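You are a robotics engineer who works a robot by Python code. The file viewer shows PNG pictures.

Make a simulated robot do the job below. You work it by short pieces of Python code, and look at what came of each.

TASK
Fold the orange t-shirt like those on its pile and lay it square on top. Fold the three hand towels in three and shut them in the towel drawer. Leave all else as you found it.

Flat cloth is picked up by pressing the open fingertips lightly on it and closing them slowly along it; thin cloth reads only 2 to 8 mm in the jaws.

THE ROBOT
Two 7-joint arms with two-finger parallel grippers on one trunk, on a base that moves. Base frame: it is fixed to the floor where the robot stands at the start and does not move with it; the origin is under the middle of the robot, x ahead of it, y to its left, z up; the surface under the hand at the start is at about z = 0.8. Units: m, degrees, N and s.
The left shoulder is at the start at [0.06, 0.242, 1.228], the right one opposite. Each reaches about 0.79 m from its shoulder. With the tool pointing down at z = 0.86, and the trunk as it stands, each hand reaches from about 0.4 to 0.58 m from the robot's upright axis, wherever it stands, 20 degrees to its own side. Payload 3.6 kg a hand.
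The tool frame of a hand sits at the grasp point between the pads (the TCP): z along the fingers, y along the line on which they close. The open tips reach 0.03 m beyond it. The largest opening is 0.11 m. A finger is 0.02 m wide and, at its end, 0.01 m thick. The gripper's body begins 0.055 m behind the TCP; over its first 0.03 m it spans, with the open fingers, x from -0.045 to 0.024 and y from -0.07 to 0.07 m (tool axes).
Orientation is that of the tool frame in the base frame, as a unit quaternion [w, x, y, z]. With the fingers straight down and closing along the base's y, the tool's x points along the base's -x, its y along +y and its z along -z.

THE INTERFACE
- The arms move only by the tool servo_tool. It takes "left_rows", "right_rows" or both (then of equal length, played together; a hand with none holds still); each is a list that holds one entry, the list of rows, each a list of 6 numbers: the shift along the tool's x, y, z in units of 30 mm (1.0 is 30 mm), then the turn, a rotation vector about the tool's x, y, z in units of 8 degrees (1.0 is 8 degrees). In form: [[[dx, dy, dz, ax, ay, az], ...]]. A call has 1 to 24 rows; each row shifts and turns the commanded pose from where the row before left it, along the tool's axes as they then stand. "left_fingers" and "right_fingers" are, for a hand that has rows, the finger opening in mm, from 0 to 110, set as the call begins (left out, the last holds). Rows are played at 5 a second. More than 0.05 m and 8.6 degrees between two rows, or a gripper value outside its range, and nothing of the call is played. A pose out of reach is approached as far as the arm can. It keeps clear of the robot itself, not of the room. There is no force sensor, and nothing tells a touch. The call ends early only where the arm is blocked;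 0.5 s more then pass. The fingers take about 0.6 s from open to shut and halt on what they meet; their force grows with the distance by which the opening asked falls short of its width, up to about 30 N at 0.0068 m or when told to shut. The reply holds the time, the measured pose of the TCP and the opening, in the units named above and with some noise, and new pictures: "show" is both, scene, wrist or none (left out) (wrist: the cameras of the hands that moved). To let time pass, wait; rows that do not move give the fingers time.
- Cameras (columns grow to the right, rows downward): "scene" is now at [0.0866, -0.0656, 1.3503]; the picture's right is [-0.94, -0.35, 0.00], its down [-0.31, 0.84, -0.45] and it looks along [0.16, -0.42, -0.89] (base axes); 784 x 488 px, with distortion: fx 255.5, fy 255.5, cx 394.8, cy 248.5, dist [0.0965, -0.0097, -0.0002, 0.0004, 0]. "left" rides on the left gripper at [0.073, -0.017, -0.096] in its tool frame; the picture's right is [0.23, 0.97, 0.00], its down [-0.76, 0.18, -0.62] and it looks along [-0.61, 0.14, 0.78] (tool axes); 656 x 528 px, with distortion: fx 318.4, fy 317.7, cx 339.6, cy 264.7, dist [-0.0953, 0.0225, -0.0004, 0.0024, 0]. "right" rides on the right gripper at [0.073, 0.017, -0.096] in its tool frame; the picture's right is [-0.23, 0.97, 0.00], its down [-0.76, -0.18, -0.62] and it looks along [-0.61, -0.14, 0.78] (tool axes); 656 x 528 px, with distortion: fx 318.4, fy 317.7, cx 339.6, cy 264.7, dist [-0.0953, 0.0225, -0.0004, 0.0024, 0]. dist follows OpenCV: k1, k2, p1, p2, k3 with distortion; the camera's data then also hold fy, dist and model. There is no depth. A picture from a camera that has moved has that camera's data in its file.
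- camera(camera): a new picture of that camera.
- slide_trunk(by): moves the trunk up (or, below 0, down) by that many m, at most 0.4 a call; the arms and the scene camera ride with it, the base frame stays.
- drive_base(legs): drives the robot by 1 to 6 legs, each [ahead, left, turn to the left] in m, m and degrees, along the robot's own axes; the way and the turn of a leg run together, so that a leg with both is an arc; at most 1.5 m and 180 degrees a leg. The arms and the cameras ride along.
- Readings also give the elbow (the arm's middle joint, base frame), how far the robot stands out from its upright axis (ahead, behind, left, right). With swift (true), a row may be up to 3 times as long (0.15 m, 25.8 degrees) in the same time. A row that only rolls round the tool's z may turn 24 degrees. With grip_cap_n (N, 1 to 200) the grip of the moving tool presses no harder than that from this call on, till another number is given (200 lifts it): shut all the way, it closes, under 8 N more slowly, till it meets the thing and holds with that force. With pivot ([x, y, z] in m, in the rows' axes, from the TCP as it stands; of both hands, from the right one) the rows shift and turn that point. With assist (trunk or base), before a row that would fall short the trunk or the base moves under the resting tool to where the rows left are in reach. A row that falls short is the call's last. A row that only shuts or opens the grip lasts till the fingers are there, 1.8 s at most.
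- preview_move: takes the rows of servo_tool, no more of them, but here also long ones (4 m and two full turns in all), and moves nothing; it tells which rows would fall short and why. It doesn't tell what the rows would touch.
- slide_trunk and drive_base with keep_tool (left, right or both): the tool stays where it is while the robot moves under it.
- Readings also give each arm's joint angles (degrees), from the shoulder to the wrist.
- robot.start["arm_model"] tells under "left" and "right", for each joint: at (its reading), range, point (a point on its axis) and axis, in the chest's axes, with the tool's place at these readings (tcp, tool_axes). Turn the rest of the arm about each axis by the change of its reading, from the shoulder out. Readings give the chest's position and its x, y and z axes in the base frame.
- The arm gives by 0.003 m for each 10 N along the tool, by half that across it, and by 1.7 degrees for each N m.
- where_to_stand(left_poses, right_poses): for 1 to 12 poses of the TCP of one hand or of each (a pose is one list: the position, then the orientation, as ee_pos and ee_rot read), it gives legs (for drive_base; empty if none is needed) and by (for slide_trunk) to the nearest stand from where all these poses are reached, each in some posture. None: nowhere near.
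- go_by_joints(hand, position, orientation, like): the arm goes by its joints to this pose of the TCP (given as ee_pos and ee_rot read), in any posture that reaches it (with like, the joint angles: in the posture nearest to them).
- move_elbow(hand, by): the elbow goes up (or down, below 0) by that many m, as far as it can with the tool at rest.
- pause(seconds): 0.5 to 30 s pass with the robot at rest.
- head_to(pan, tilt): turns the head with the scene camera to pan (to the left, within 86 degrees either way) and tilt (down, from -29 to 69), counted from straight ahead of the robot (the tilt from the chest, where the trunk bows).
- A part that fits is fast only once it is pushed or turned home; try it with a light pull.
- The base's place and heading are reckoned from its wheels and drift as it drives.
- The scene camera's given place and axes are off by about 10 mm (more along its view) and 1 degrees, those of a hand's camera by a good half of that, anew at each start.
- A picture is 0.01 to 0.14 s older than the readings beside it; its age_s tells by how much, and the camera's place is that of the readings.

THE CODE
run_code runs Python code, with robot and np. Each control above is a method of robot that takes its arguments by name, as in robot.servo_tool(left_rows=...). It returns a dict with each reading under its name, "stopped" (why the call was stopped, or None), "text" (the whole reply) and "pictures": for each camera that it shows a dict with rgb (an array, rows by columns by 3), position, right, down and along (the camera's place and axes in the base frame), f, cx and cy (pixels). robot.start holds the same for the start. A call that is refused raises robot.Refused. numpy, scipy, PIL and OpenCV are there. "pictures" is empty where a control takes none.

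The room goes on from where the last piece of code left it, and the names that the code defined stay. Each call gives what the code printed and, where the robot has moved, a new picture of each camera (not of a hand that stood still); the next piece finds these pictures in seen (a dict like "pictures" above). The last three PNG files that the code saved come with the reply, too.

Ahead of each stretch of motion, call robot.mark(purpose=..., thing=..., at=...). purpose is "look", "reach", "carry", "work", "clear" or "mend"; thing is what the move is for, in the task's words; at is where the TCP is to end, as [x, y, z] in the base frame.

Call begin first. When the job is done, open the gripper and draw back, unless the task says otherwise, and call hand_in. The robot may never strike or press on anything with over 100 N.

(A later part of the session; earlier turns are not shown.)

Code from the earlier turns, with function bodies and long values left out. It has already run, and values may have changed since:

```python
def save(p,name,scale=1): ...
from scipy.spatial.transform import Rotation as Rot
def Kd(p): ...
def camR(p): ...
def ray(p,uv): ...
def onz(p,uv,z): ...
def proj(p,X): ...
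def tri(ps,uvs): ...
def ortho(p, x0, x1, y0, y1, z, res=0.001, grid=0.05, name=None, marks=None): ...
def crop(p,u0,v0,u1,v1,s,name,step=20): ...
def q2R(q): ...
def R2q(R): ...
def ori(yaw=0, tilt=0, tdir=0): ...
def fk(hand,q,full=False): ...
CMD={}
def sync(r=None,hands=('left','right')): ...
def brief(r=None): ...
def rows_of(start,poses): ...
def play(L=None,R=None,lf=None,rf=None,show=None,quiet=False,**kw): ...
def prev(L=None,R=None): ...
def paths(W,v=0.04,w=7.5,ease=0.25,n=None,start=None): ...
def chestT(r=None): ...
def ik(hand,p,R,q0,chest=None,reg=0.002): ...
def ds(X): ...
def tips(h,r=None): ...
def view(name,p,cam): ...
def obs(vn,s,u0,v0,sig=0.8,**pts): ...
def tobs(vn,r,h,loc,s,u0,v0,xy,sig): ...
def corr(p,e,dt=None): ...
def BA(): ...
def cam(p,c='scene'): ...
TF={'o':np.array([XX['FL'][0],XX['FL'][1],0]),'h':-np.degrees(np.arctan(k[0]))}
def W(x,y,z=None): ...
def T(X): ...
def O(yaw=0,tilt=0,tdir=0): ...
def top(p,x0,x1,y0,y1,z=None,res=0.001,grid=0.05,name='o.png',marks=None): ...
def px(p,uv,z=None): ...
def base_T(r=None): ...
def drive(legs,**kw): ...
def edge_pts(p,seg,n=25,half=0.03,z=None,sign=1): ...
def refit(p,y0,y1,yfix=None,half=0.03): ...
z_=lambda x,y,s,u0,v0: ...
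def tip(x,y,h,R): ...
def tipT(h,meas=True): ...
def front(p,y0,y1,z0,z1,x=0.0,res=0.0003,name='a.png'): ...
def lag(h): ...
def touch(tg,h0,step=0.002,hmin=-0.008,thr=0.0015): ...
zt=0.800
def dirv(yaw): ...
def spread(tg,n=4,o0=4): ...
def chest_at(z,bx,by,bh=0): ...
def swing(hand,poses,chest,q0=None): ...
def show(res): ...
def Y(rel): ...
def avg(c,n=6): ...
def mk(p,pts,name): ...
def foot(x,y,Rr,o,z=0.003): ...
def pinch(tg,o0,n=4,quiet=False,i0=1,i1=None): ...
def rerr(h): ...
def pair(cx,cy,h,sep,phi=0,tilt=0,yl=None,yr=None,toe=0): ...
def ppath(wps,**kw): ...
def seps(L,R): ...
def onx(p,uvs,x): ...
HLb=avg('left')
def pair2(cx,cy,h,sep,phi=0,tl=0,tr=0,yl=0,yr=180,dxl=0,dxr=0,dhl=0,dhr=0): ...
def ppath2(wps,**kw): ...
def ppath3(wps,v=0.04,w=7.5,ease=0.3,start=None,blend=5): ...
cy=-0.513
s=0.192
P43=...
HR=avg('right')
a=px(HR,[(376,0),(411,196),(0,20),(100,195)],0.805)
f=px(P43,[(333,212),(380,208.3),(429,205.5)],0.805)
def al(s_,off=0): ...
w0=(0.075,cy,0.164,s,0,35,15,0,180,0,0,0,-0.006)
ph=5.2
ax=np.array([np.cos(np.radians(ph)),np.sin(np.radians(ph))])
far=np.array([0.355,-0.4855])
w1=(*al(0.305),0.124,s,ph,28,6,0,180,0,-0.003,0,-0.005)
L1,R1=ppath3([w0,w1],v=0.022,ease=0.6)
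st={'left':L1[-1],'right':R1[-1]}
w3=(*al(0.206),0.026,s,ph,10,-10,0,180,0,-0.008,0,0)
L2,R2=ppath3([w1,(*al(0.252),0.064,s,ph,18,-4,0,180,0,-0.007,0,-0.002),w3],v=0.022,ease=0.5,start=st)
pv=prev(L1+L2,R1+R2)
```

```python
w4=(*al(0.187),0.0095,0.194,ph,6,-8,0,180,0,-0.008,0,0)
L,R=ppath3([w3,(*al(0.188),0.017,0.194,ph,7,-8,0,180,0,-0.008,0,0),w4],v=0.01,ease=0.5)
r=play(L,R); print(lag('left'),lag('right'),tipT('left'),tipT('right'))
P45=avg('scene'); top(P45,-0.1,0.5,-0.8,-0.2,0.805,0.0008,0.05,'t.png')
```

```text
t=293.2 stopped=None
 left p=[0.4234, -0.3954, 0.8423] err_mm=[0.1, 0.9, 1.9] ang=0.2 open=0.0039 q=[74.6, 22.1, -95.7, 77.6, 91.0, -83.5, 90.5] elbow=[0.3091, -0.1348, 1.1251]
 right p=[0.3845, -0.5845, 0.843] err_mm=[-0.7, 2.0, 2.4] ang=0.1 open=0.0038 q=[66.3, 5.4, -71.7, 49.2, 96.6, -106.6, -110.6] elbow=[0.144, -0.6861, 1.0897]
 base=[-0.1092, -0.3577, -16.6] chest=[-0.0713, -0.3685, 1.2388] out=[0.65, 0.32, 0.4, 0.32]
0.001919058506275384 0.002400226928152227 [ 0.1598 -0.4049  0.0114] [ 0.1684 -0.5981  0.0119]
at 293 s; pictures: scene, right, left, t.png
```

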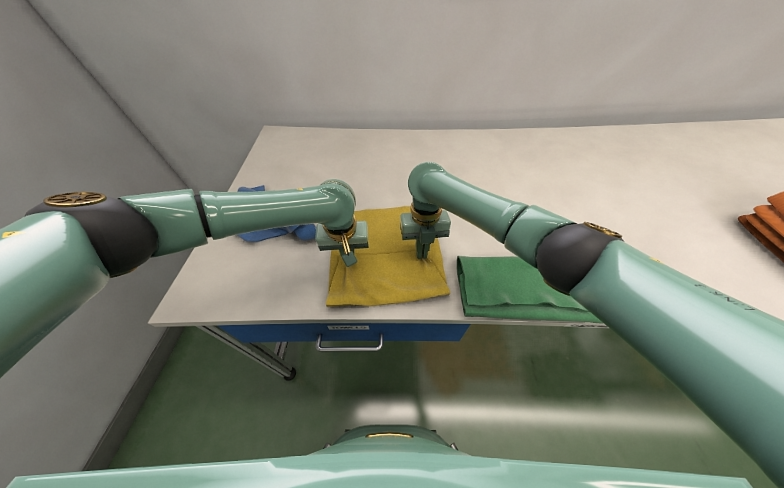

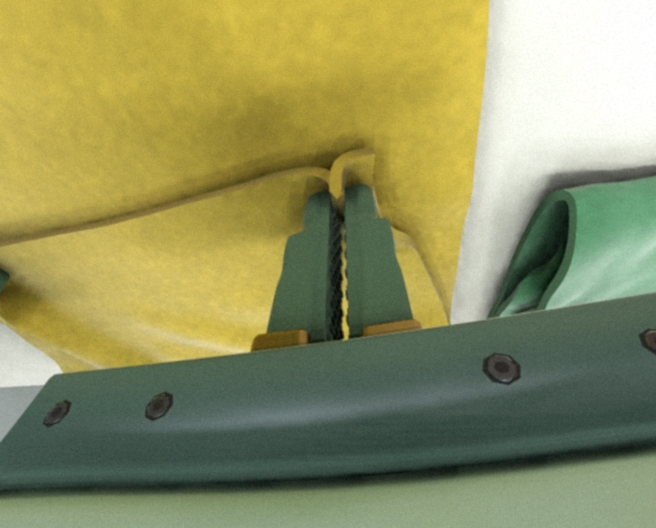

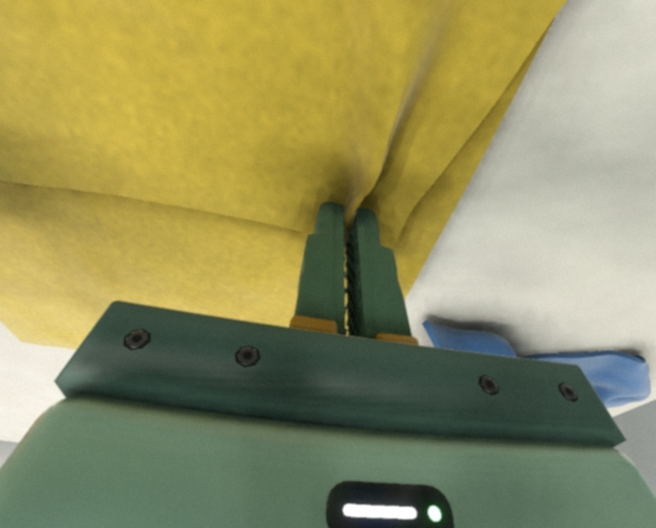

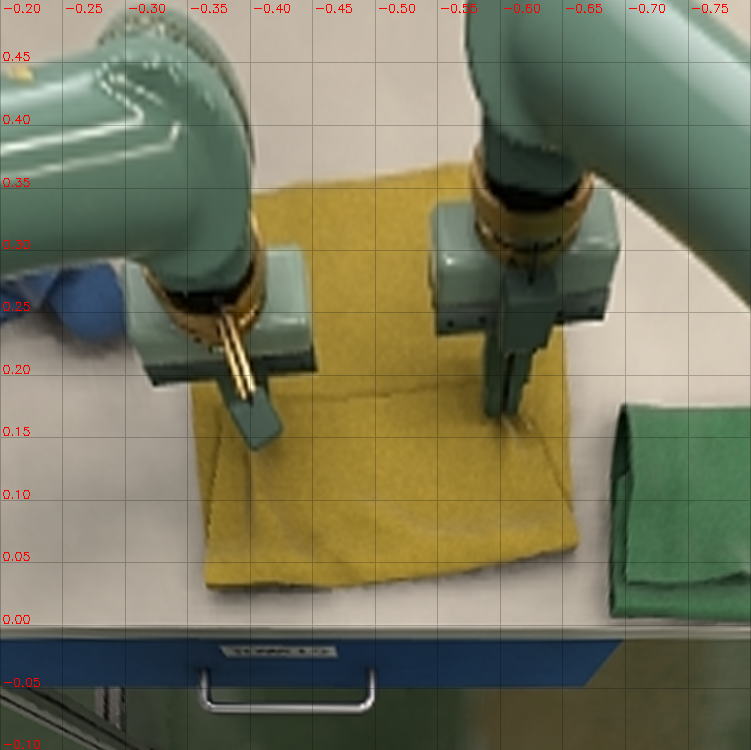

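```python
u=np.array([-ax[1],ax[0]])
pl=np.array(al(0.187))+u*0.097; pr=np.array(al(0.195))-u*0.097
RL=CMD['left'][1]; RR=CMD['right'][1]
robot.mark(purpose='clear',thing='yellow hand towel',at=W(*(pl+0.02*u),zt+0.04).tolist())
def spread(tg,n=3,o0=4):
    for i in range(1,n+1):
        a={};o={}
        for k,(xy,u,h,Rr,o1) in tg.items():
            o[k]=o0+(o1-o0)*i/n; a[k]=[tip(*(np.array(xy)+np.array(u)*(o[k]-o0)/2000),h,Rr)]
        r=play(a.get('left'),a.get('right'),lf=o.get('left'),rf=o.get('right'),quiet=True,show='both' if i==n else None)
        print('t',r['time'],{k:(r[k+'_opening'],round(float(lag(k)),4)) for k in tg})
    return r
r=spread({'left':(pl,u,0.0102,RL,42),'right':(pr,-u,0.0105,RR,42)},n=3,o0=4)
```

```text
t 294.1 {'left': (0.0162, 0.0006), 'right': (0.0168, 0.0007)}
t 295.3 {'left': (0.0292, 0.0007), 'right': (0.0269, 0.0004)}
t 296.1 {'left': (0.0421, 0.0005), 'right': (0.042, 0.0)}
at 296 s; pictures: scene, right, left
```

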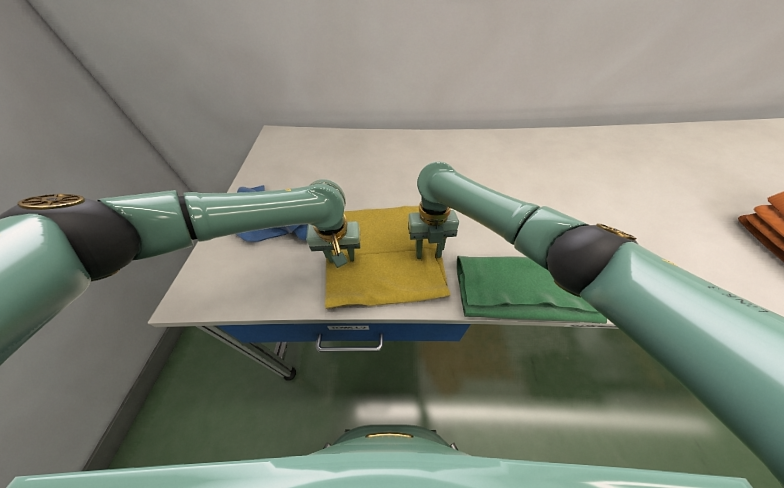

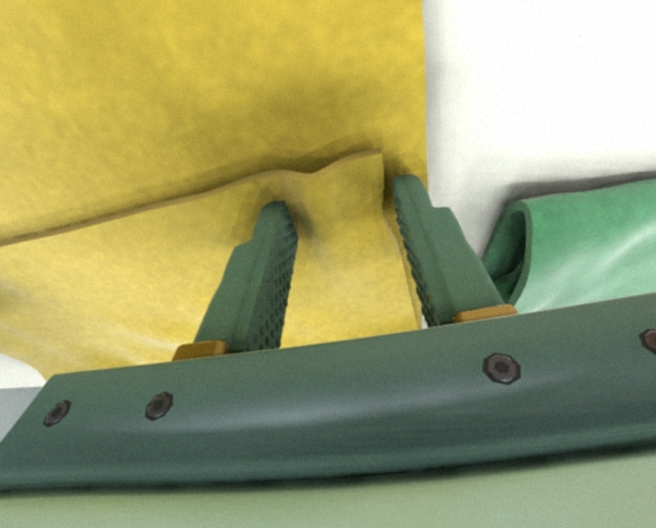

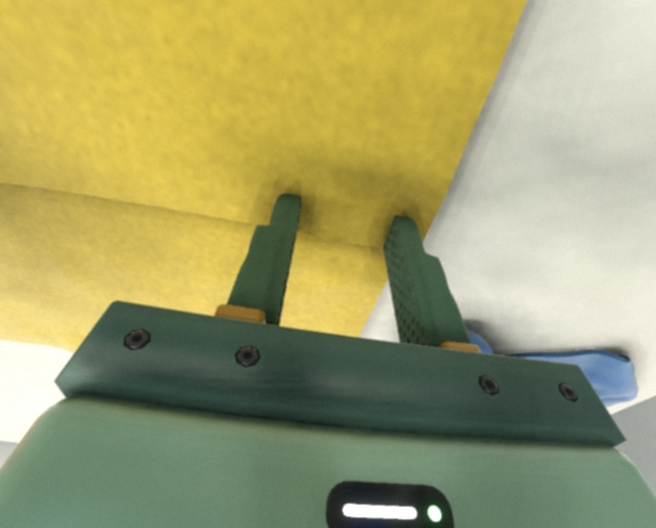

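```python
fl=np.array([0.338,-0.338]); fr=np.array([0.370,-0.637])
for d,t0l,t0r in ((0.06,11,18),(0.045,15,22)):
    D=np.array([-d,0])
    def A_(s_,off=0): return tuple(np.array(al(s_,off))+D)
    wp=[(*al(0.19),0.0105,0.232,ph,6,-8,0,180,0,-0.008),(*A_(0.012),0.04,0.228,ph,t0l,t0r),(*A_(0.012),0.003,0.228,ph,t0l,t0r),(*A_(0.105),0.105,0.19,ph,48,50),(*A_(0.19),0.085,0.19,ph,62,64),(*A_(0.27),0.03,0.205,ph,85,80),(*A_(0.305),0.036,0.25,ph,76,74),(*A_(0.33),0.07,0.27,ph,58,58)]
    L,R=ppath3(wp); print(d,len(L)); pv=prev(L,R)
```

```text
0.06 25
PREVIEW: left hand would fall short: row 23, 24 (row 23: the arm would meet the robot's body; short by 0.014 m and 5.0 degrees; the last pose is in reach with the trunk moved by 0.05 m; with assist the robot looks for a place from which the rows are in reach)
0.045 25
PREVIEW: left hand would fall short: row 23, 24 (row 23: the arm would meet the robot's body; short by 0.004 m and 1.0 degrees; the last pose is in reach with the trunk moved by 0.05 m; with assist the robot looks for a place from which the rows are in reach)
at 296 s; pictures: scene
```

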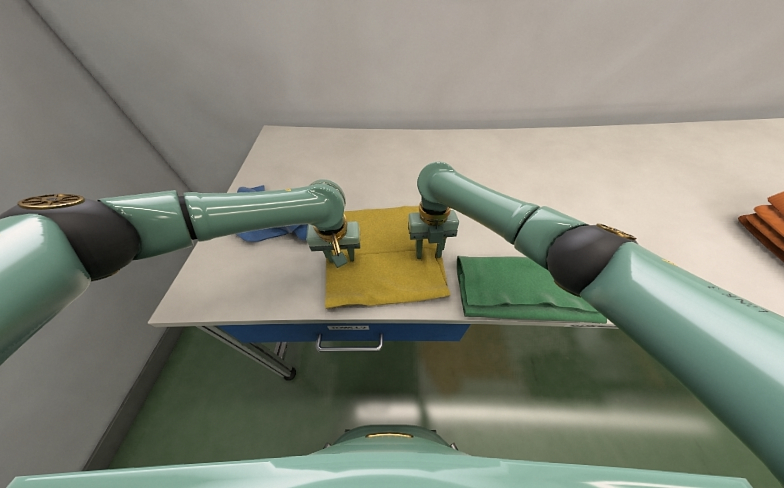

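```python
def pre(pose,bt):
    """pose to take now so that it is at 'pose' once the base has moved to bt=(x,y,heading) of the table frame"""
    bx,by,bh=base_T(); Rz=Rot.from_euler('z',bh-bt[2],degrees=True)
    return W(bx,by,0)+Rz.apply(pose[0]-W(bt[0],bt[1],0)),Rz*pose[1]
def leg(bt,k=1.01):
    bx,by,bh=base_T(); a=np.radians((bh+bt[2])/2); d=np.array([bt[0]-bx,bt[1]-by]); t=np.radians(bt[2]-bh)
    f=(t/2)/np.sin(t/2) if abs(t)>1e-3 else 1
    return [[float(f*(d[0]*np.cos(a)+d[1]*np.sin(a))/k),float(f*(-d[0]*np.sin(a)+d[1]*np.cos(a))/k),float((bt[2]-bh)*1.015)]]
bt=(-0.32,-0.537,5.2)
hl,hr=pair2(*al(0.014),0.045,0.228,ph,19,19)
a_,b_=pair2(*al(0.182),0.042,0.232,ph,7,-4,0,180,0,-0.008)
L,R=paths({'left':[a_,pre(hl,bt)],'right':[b_,pre(hr,bt)]},v=0.035,ease=0.4)
pv=prev(L,R); print(leg(bt),T(L[-1][0]),T(R[-1][0]))
if 'every row' in pv['text']:
    robot.mark(purpose='reach',thing='yellow hand towel',at=hl[0].tolist())
    r=play(L,R); r=drive(leg(bt)); print(tipT('left'),tipT('right'))
    P46=avg('scene'); HL=avg('left'); HR=avg('right'); refit(P46,-0.05,-0.68,half=0.015)
    top(P46,-0.1,0.5,-0.8,-0.2,0.805,0.0008,0.05,'t.png')
```

```text
PREVIEW: every row is in reach
[[0.04379295883979727, -0.019801292054395125, 5.536372354672111]] [ 0.28854306 -0.41772609  0.87662124] [ 0.28753011 -0.64572384  0.87662124]
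t=298.0 stopped=None
 left p=[0.5467, -0.4439, 0.8776] err_mm=[0.3, 0.6, 1.0] ang=0.4 open=0.0422 q=[77.2, 7.4, -89.3, 44.1, 85.0, -71.6, 62.5] elbow=[0.3039, -0.216, 1.136]
 right p=[0.4809, -0.6616, 0.8766] err_mm=[-0.4, 1.4, -0.0] ang=0.3 open=0.0419 q=[69.2, 9.4, -69.3, 47.5, 71.4, -80.5, -119.1] elbow=[0.144, -0.7101, 1.1059]
 base=[-0.1092, -0.3577, -16.6] chest=[-0.0708, -0.369, 1.239] out=[0.71, 0.32, 0.32, 0.34]
t=299.6 stopped=None
 left p=[0.5894, -0.4119, 0.8768] err_mm=[0.0, 0.0, 0.0] ang=0.0 open=0.0422 q=[77.1, 7.5, -89.4, 44.2, 84.8, -71.3, 62.6] elbow=[0.3259, -0.207, 1.1359]
 right p=[0.5438, -0.6352, 0.8772] err_mm=[0.0, 0.0, 0.0] ang=0.0 open=0.0419 q=[69.2, 9.6, -69.3, 47.8, 71.4, -80.6, -119.0] elbow=[0.2128, -0.7152, 1.1058]
 base=[-0.0723, -0.3863, -10.9] chest=[-0.0324, -0.3954, 1.239] out=[0.71, 0.31, 0.32, 0.34]
base in table frame [-0.3216 -0.536   5.4454]
[ 0.3303 -0.3736  0.0452] [ 0.3493 -0.6006  0.0456]
edge n 35 x at mid -0.0009 angle -0.01 rms 0.0003
base in table frame [-0.3207 -0.536   5.4399]
at 300 s; pictures: scene, right, left, t.png
```

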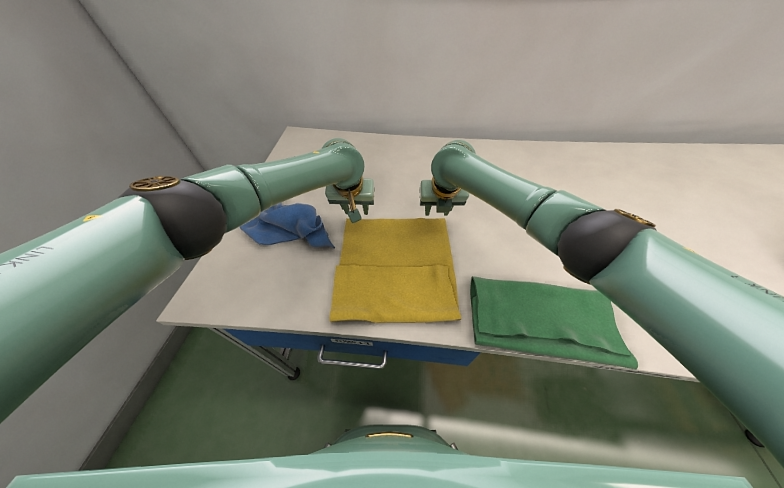

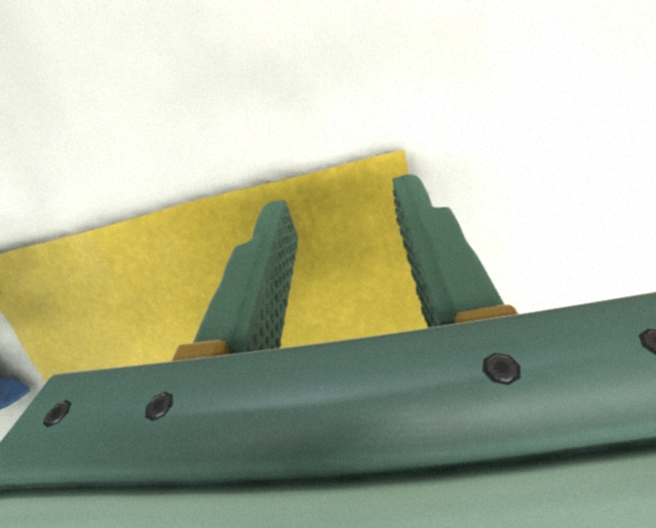

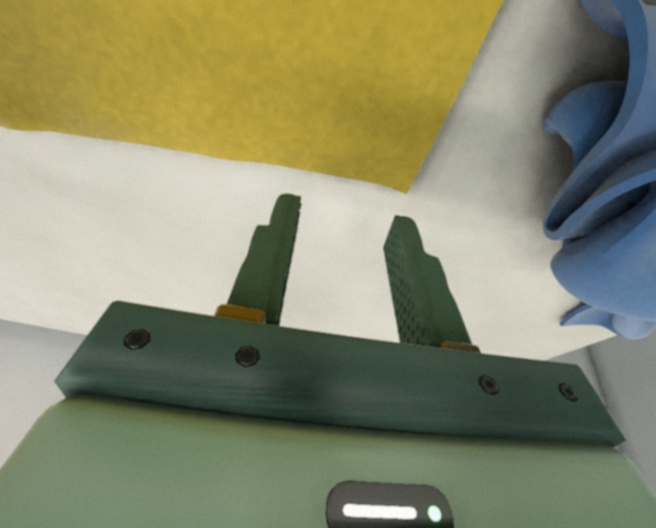

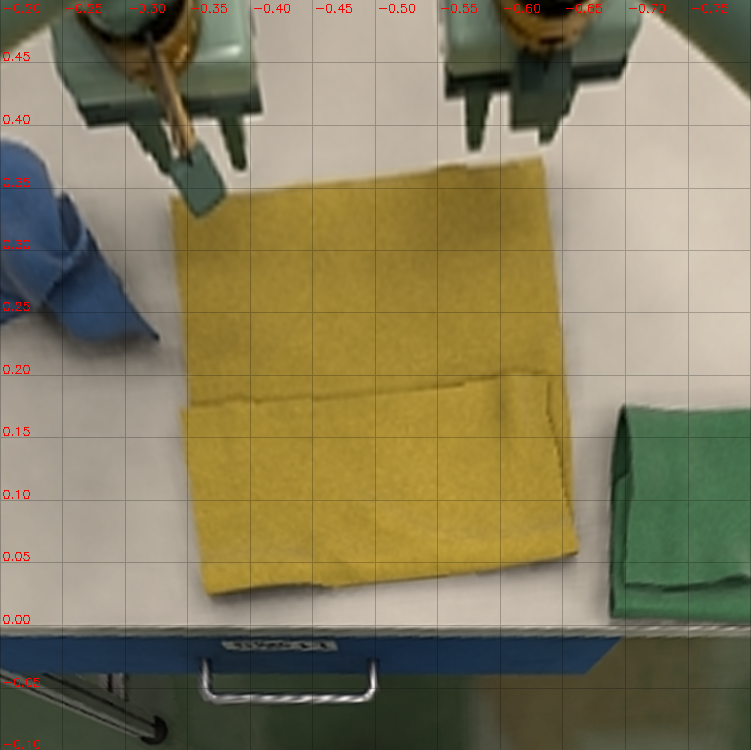

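```python
HLblue=HL; TFblue=dict(TF)
fl=px(HL,[(407,192)],0.805)[0,:2]; fr=px(HR,[(404,149.5)],0.805)[0,:2]; print(fl,fr,np.linalg.norm(fl-fr))
u=(fl-fr)/np.linalg.norm(fl-fr); ax=np.array([u[1],-u[0]]); ph=np.degrees(np.arctan2(ax[1],ax[0])); far=(fl+fr)/2; print(ph,far)
sep0=np.linalg.norm(fl-fr)-2*0.036
RL=O(ph,19,ph); RR=O(ph+180,19,ph)
gl=tuple(np.array(al(0.009))+u*sep0/2); gr=tuple(np.array(al(0.009))-u*sep0/2)
L,R=paths({'left':[tip(*gl,0.025,RL),tip(*gl,0.005,RL)],'right':[tip(*gr,0.025,RR),tip(*gr,0.005,RR)]},v=0.012,ease=0.6)
pv=prev(L+[tip(*gl,0,RL)],R+[tip(*gr,0,RR)])
if 'every row' in pv['text']:
    robot.mark(purpose='reach',thing='yellow hand towel',at=L[-1][0].tolist())
    r=play(L,R); print(lag('left'),lag('right'))
    hh=touch({'left':(*gl,RL),'right':(*gr,RR)},0.005,step=0.003,hmin=-0.005,thr=0.0024); print(hh)
    r=pinch({'left':(*gl,hh['left'],RL,*(-0.017*u)),'right':(*gr,hh['right'],RR,*(0.017*u))},42,n=4)
```

```text
[ 0.3399 -0.3352] [ 0.3735 -0.6316] 0.2982983741155825
6.46745892779152 [ 0.3567 -0.4834]
PREVIEW: every row is in reach
t=301.2 stopped=None
 left p=[0.5934, -0.4118, 0.838] err_mm=[-0.0, -0.1, 1.4] ang=0.1 open=0.0421 q=[73.4, 0.1, -88.4, 28.3, 83.1, -64.8, 54.4] elbow=[0.3099, -0.2452, 1.1178]
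 right p=[0.5538, -0.6341, 0.8376] err_mm=[-0.8, 0.6, 1.0] ang=0.4 open=0.0419 q=[68.8, 1.6, -69.3, 29.4, 68.7, -68.7, -131.5] elbow=[0.22, -0.6718, 1.1028]
 base=[-0.0725, -0.3862, -10.9] chest=[-0.0336, -0.3951, 1.2391] out=[0.72, 0.31, 0.3, 0.3]
0.0013787611874488404 0.0009787611874488844
left cmd h 0.0020 meas [ 0.3351 -0.3723  0.006 ] lag 0.0040 t 301.7
right cmd h 0.0020 meas [ 0.3597 -0.5966  0.0055] lag 0.0035 t 301.7
{'left': 0.002, 'right': 0.002}
t 302.5 {'left': (0.0296, 0.0039), 'right': (0.0304, 0.0032)}
t 303.8 {'left': (0.0207, 0.0041), 'right': (0.0205, 0.0032)}
t 305.2 {'left': (0.0104, 0.0041), 'right': (0.0102, 0.0032)}
t 306.1 {'left': (0.0039, 0.0038), 'right': (0.0037, 0.0029)}
at 306 s; pictures: scene, right, left
```

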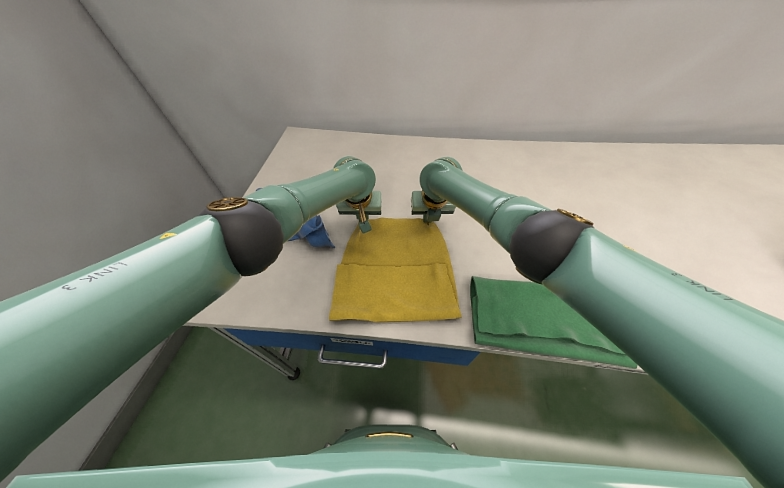

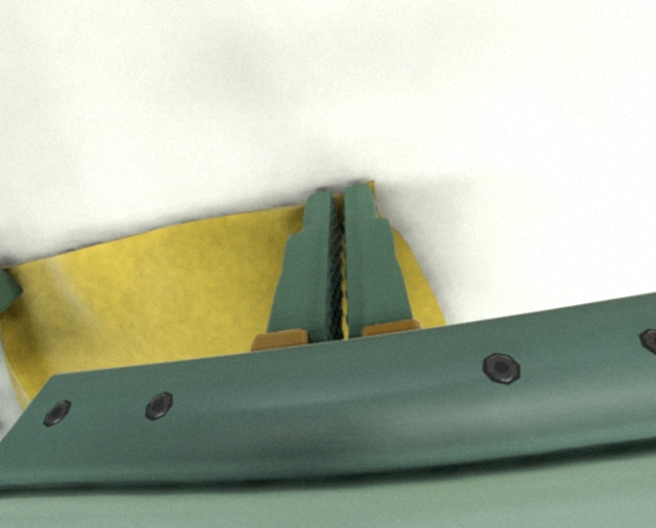

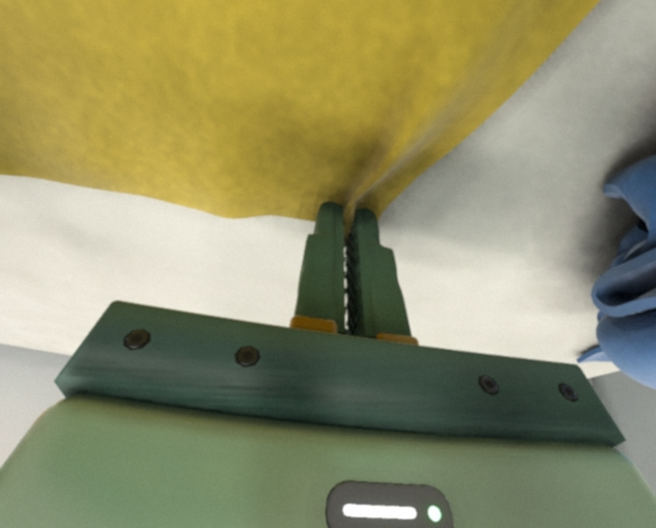

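```python
s=0.193
wf=(*al(0.276),0.029,0.203,ph,85,80)
L,R=ppath3([(*al(0.009),0.002,sep0-0.034,ph,19,19),(*al(0.036),0.06,s,ph,36,36),(*al(0.108),0.108,s,ph,50,52),(*al(0.19),0.09,0.196,ph,60,63),(*al(0.25),0.052,0.2,ph,73,73),wf],v=0.025,w=5.5,ease=0.4,blend=2)
st={'left':L[-1],'right':R[-1]}
wo=(*al(0.28),0.029,0.24,ph,85,80)
L2,R2=ppath3([wf,wo],v=0.008,start=st); st={'left':L2[-1],'right':R2[-1]}
L3,R3=ppath3([wo,(*al(0.31),0.036,0.255,ph,74,72),(*al(0.325),0.075,0.275,ph,52,52)],v=0.015,ease=0.4,start=st)
pv=prev(L+L2+L3,R+R2+R3)
if 'every row' in pv['text']:
    robot.mark(purpose='work',thing='yellow hand towel',at=L[-1][0].tolist())
    r=play(L,R,show='both')
    P47=avg('scene'); top(P47,-0.1,0.35,-0.78,-0.25,0.815,0.0007,0.05,'t.png')
```

```text
PREVIEW: left hand would fall short: row 23, 24 (row 23: the arm would meet the robot's body; short by 0.006 m and 2.0 degrees; the last pose is in reach with the trunk moved by 0.05 m; with assist the robot looks for a place from which the rows are in reach)
at 306 s; pictures: scene
```

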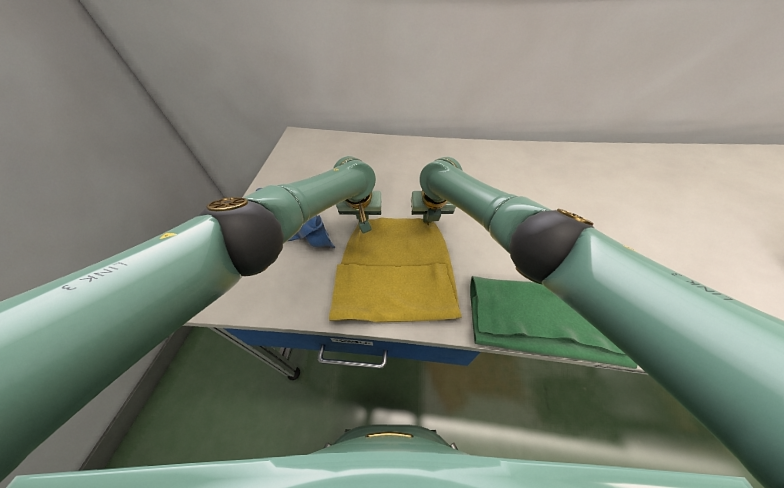

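```python
pv=prev(L+L2,R+R2)
if 'every row' in pv['text']:
    robot.mark(purpose='work',thing='yellow hand towel',at=L[-1][0].tolist())
    r=play(L,R,show='both')
    P47=avg('scene'); top(P47,-0.1,0.35,-0.78,-0.25,0.815,0.0007,0.05,'t.png')
```

```text
PREVIEW: every row is in reach
t=310.8 stopped=None
 left p=[0.3073, -0.374, 0.8422] err_mm=[-1.2, -0.0, 0.6] ang=0.3 open=0.0037 q=[40.3, 23.3, -110.8, 101.0, -11.2, -124.0, 155.4] elbow=[0.2079, -0.0961, 0.9859]
 right p=[0.2736, -0.5729, 0.8439] err_mm=[-0.5, 1.1, -0.2] ang=0.4 open=0.0035 q=[29.3, 33.3, -94.6, 107.7, -28.6, -101.1, -43.5] elbow=[0.0158, -0.8009, 0.9821]
 base=[-0.0725, -0.3862, -10.9] chest=[-0.0332, -0.3952, 1.2391] out=[0.4, 0.31, 0.41, 0.45]
at 311 s; pictures: scene, right, left, t.png
```

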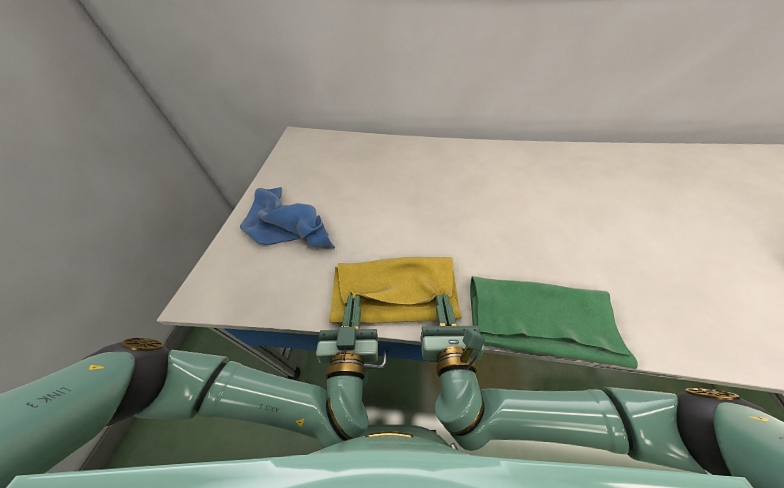

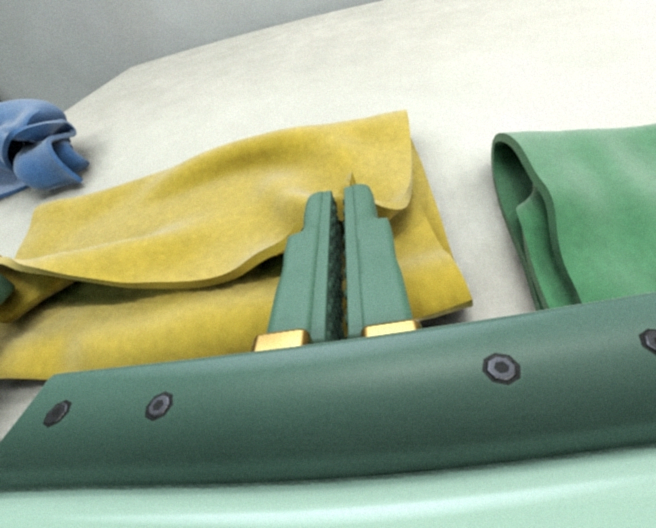

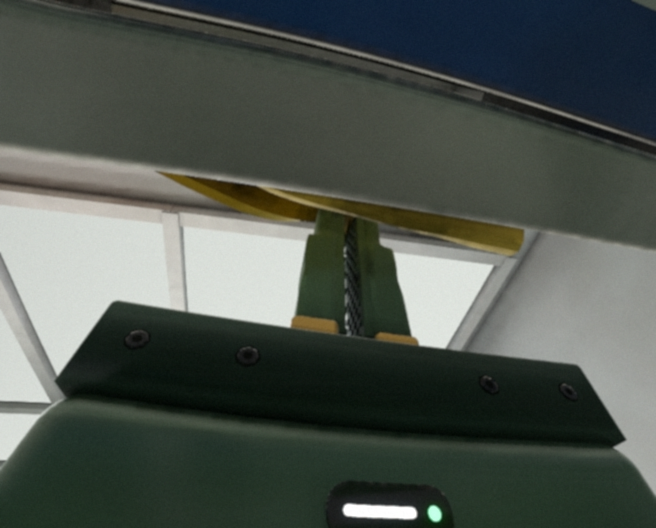

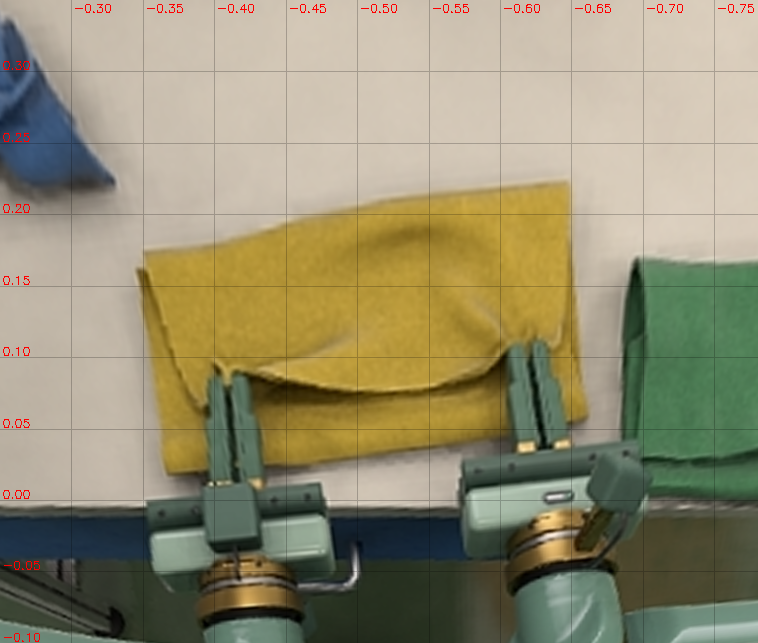

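```python
wo=(*al(0.281),0.029,0.243,ph,85,80,0,180,0,-0.008)
L2,R2=ppath3([wf,wo],v=0.008); st={'left':L2[-1],'right':R2[-1]}
for endp in [(*al(0.325),0.05,0.29,ph,66,66,0,180,0,-0.01),(*al(0.322),0.06,0.32,ph,55,55,0,180,0,-0.01),(*al(0.315),0.05,0.30,ph,62,62,0,180,0,-0.015)]:
    L3,R3=ppath3([wo,(*al(0.308),0.034,0.26,ph,76,73,0,180,0,-0.01),endp],v=0.015,ease=0.4,start=st)
    pv=prev(L2+L3,R2+R3)
    if 'every row' in pv['text']: break
if 'every row' in pv['text']:
    robot.mark(purpose='clear',thing='yellow hand towel',at=L3[-1][0].tolist())
    r=play(L2,R2,lf=40,rf=40,show='scene'); top(cam(r['pictures']['scene']),-0.1,0.35,-0.78,-0.25,0.815,0.0007,0.05,'a.png')
    r=play(L3,R3,show='both'); P48=avg('scene'); top(P48,-0.1,0.35,-0.78,-0.25,0.815,0.0007,0.05,'t.png')
```

```text
PREVIEW: every row is in reach
t=311.9 stopped=None
 left p=[0.3058, -0.3536, 0.8423] err_mm=[-1.2, -0.2, 0.7] ang=0.3 open=0.0397 q=[38.4, 27.2, -109.4, 102.9, -15.8, -121.8, 154.3] elbow=[0.1999, -0.0741, 0.987]
 right p=[0.2572, -0.5912, 0.8441] err_mm=[-0.6, 0.3, 0.0] ang=0.4 open=0.0405 q=[28.1, 37.2, -95.3, 110.2, -30.4, -101.2, -41.9] elbow=[0.003, -0.8171, 0.99]
 base=[-0.0725, -0.3862, -10.9] chest=[-0.0333, -0.3952, 1.2391] out=[0.39, 0.31, 0.42, 0.47]
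t=313.6 stopped=None
 left p=[0.2692, -0.3226, 0.8723] err_mm=[-1.0, 0.6, 1.0] ang=0.4 open=0.0397 q=[38.0, 36.9, -106.0, 126.6, -0.7, -122.4, 142.7] elbow=[0.1962, -0.026, 1.0071]
 right p=[0.2095, -0.6064, 0.8715] err_mm=[-1.1, 0.7, 0.2] ang=0.2 open=0.0405 q=[26.2, 46.2, -94.0, 129.4, -16.2, -104.3, -50.7] elbow=[-0.0219, -0.8531, 1.0139]
 base=[-0.0725, -0.3862, -10.9] chest=[-0.0332, -0.3951, 1.2387] out=[0.35, 0.31, 0.47, 0.51]
at 314 s; pictures: scene, right, left, a.png, t.png
```

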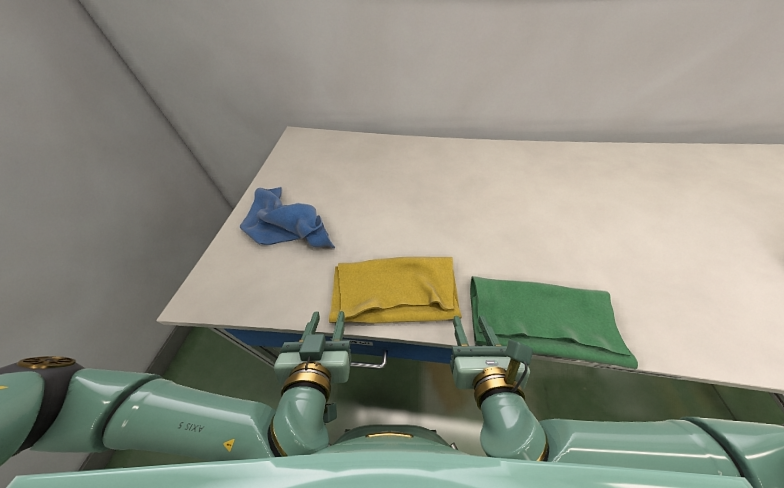

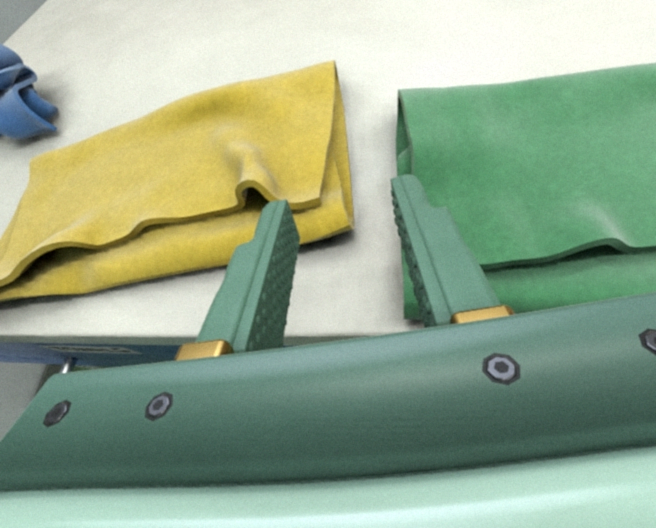

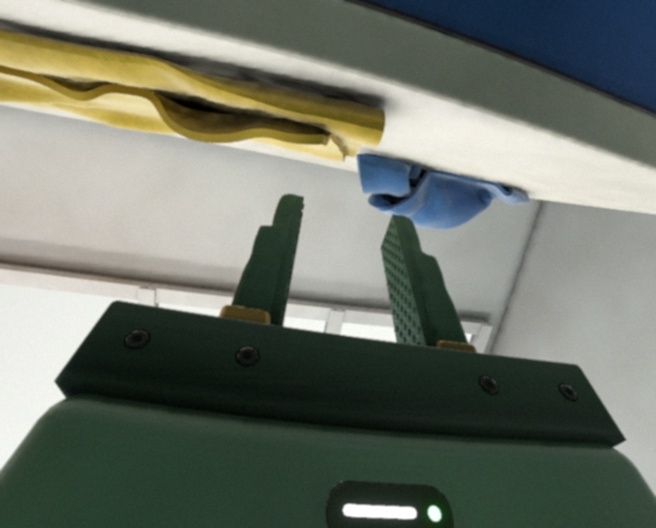

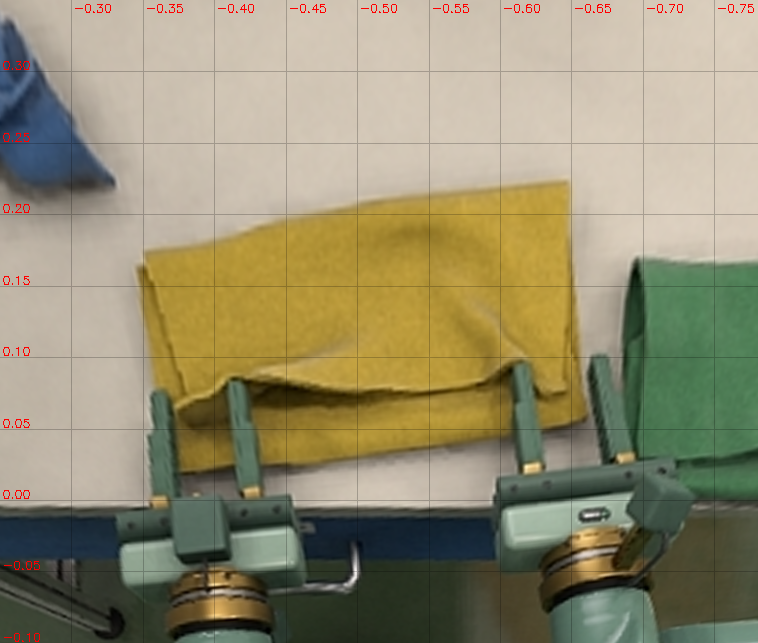

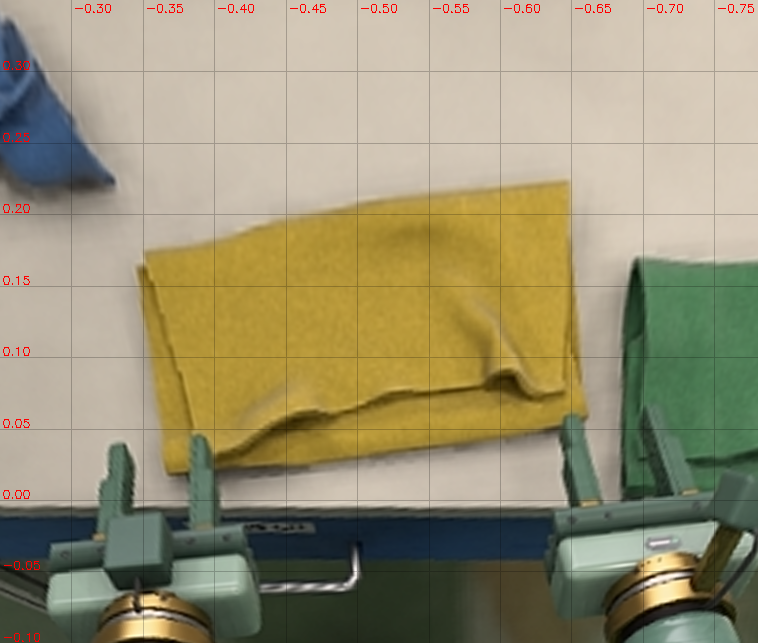

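```python
crop(HLb,330,0,656,200,3,'a.png'); crop(HLblue,480,0,656,360,3,'b.png'); crop(P48,230,178,345,258,9,'c.png',10)
```

```text
at 314 s; pictures: a.png, b.png, c.png
```

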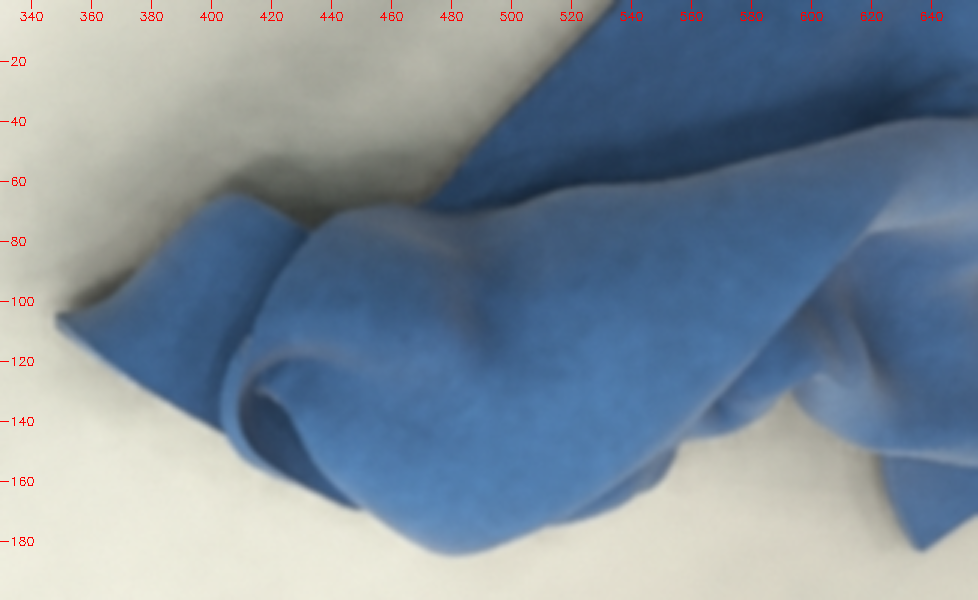

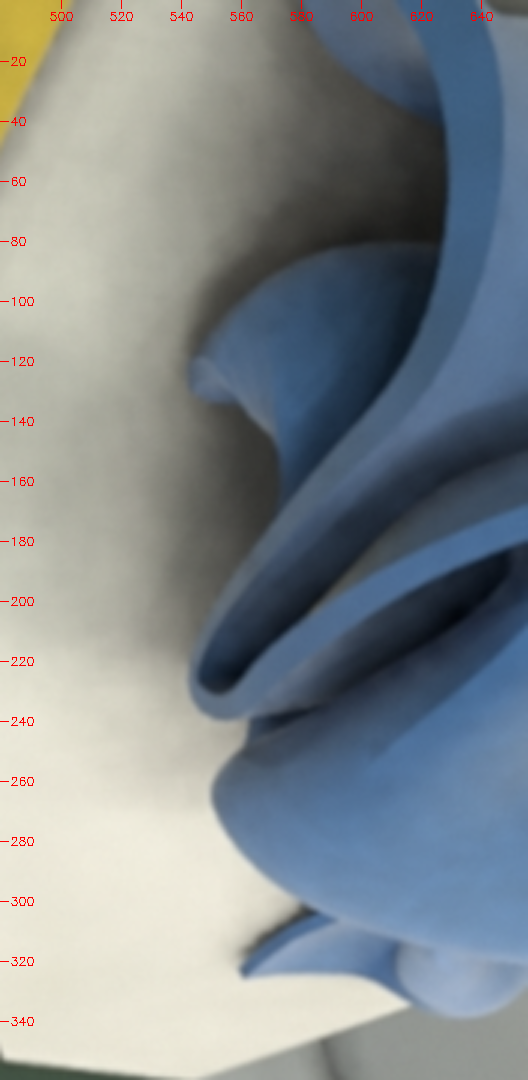

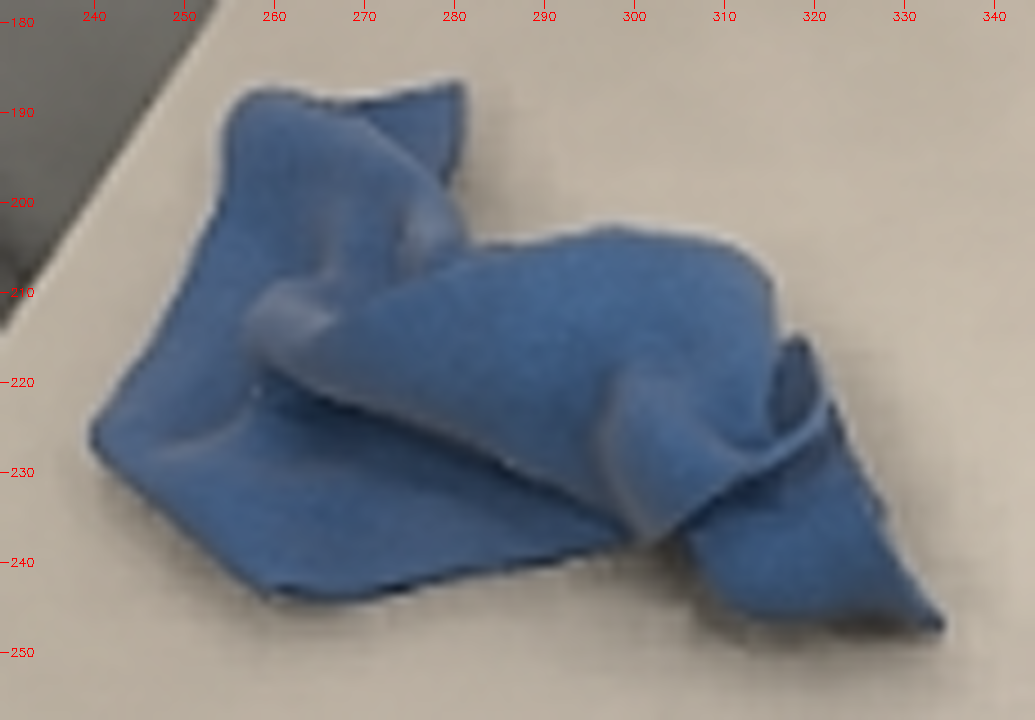

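```python
HRb=avg('right'); HLc=avg('left')
crop(HRb,0,30,120,150,7,'a.png',10); crop(HLc,345,140,545,240,5,'b.png',10)
# earlier pictures carry other frame anchors: shift them so that the blue tip agrees
def shifted(p,uv,X):
    q=dict(p); v=ray(p,uv)[0]; o=np.array(p['position']); d=W(*X)-(o+v*(X[2]-o[2])/v[2]); q['position']=o+d; print('shift',d.round(4)); return q
X,e=tri([P48,HRb,HLc],[(334,247),(58,131),(357,154)]); print(T(X),e); B1=T(X)
```

```text
[ 0.23047624 -0.32568491  0.80727307] [np.float64(0.0012186356480414489), np.float64(0.0016820843454431978), np.float64(0.0007849077396368348)]
at 314 s; pictures: a.png, b.png
```

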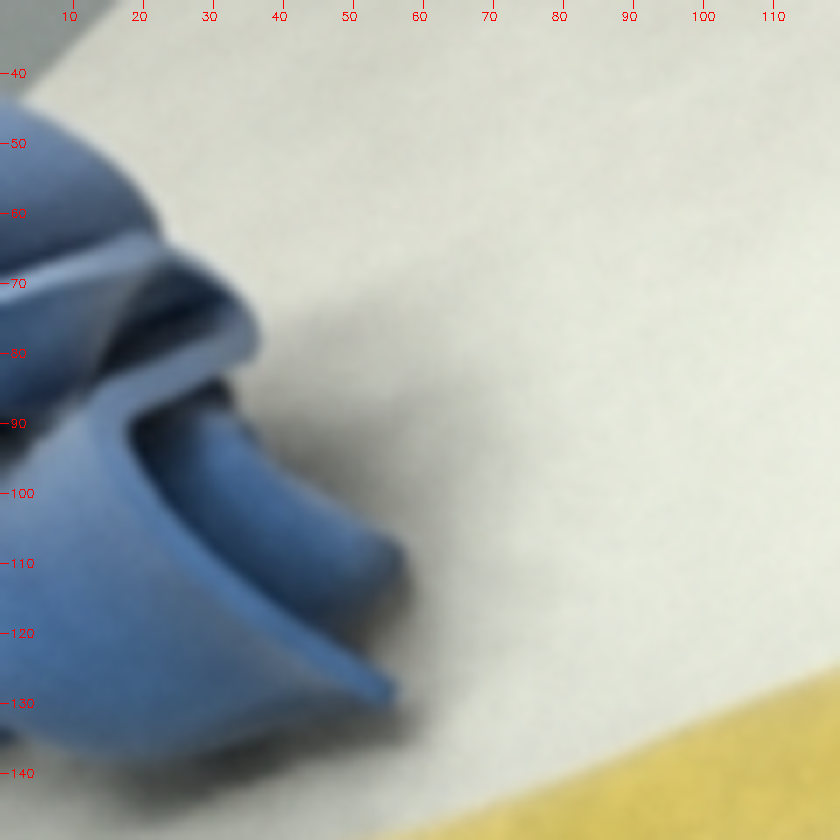

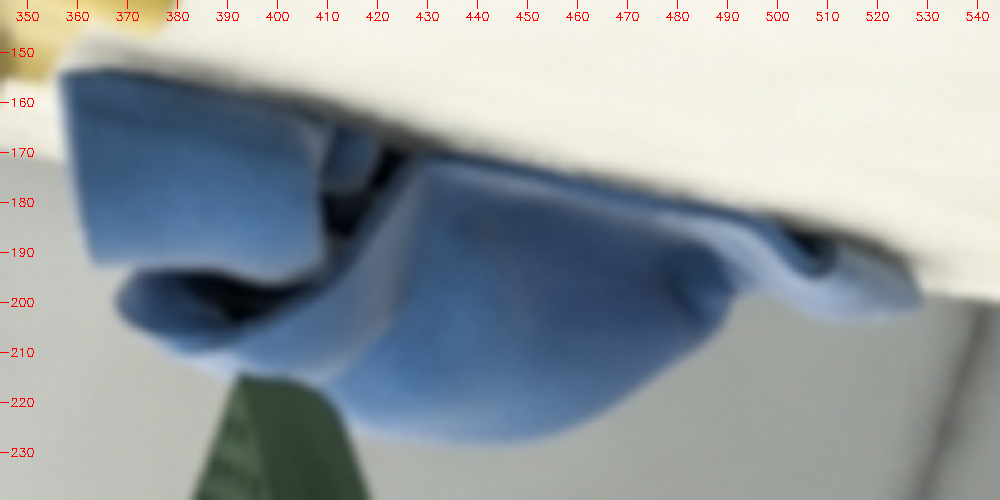

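```python
def epi(p,uv,q,curve):
    """point on the ray of p that falls on the polyline 'curve' of picture q"""
    v=ray(p,uv)[0]; o=np.array(p['position']); ts=np.linspace(0.1,1.0,1800); X=o+ts[:,None]*v; U=proj(q,X)
    C=np.vstack([np.linspace(a,b,30) for a,b in zip(np.array(curve,float)[:-1],np.array(curve,float)[1:])])
    d=np.linalg.norm(U[:,None]-C[None],axis=2).min(1); d[X[:,2]<0.798]=1e9; i=d.argmin(); return T(X[i]).round(4),round(float(d[i]),1)
rise=[(334,247),(329,239),(325,230),(321,221),(319,215)]
for uv in [(56,128),(45,120),(33,110),(22,100),(15,89),(25,83),(35,78)]: print('rise',uv,epi(HRb,uv,P48,rise))
low=[(334,247),(326,246),(318,246.5),(311,245.5),(307,240),(305,235)]
for uv in [(357,154),(370,154),(385,158),(400,161),(408,166)]: print('low',uv,epi(HLc,uv,P48,low))
for z in (0.807,): print(px(P48,low,z))
X,e=tri([HRb,HLc],[(15,89),(362,192)]); print(T(X),e)
X,e=tri([HRb,HLblue],[(57,111),(543,126)]); print('bit',T(X),e)
X,e=tri([HRb,HLblue,P48],[(36,77),(547,233),(319,215)]); print('hairpin',T(X),e)
```

```text
rise (56, 128) (array([ 0.2378, -0.3194,  0.8089]), 0.1)
rise (45, 120) (array([ 0.2382, -0.3165,  0.8202]), 0.0)
rise (33, 110) (array([ 0.2403, -0.313 ,  0.8322]), 0.0)
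rise (22, 100) (array([ 0.2427, -0.3104,  0.8433]), 0.0)
rise (15, 89) (array([ 0.2521, -0.3043,  0.8508]), 0.1)
rise (25, 83) (array([ 0.28  , -0.2879,  0.8431]), 0.1)
rise (35, 78) (array([ 0.3082, -0.2724,  0.8347]), 0.1)
low (357, 154) (array([ 0.2296, -0.3253,  0.8069]), 0.1)
low (370, 154) (array([ 0.2325, -0.31  ,  0.8034]), 0.1)
low (385, 158) (array([ 0.2304, -0.2925,  0.8041]), 0.1)
low (400, 161) (array([ 0.2293, -0.2746,  0.8036]), 0.1)
low (408, 166) (array([ 0.2278, -0.2644,  0.807 ]), 0.0)
[[ 0.2292 -0.3262  0.807 ]
 [ 0.2304 -0.3037  0.807 ]
 [ 0.2265 -0.2826  0.807 ]
 [ 0.2279 -0.2629  0.807 ]
 [ 0.2457 -0.2466  0.807 ]
 [ 0.2628 -0.2358  0.807 ]]
[ 0.25383437 -0.30307028  0.84831314] [np.float64(0.0020850017202116095), np.float64(0.0020850017202113853)]
bit [ 0.27573233 -0.29698165  0.80780074] [np.float64(0.0010526888548607583), np.float64(0.0010526888548608154)]
hairpin [ 0.31600472 -0.26663718  0.83348842] [np.float64(0.0009557978510386869), np.float64(0.0014532866025133357), np.float64(0.0023679607019257165)]
at 314 s; pictures: none, as the robot has not moved
```

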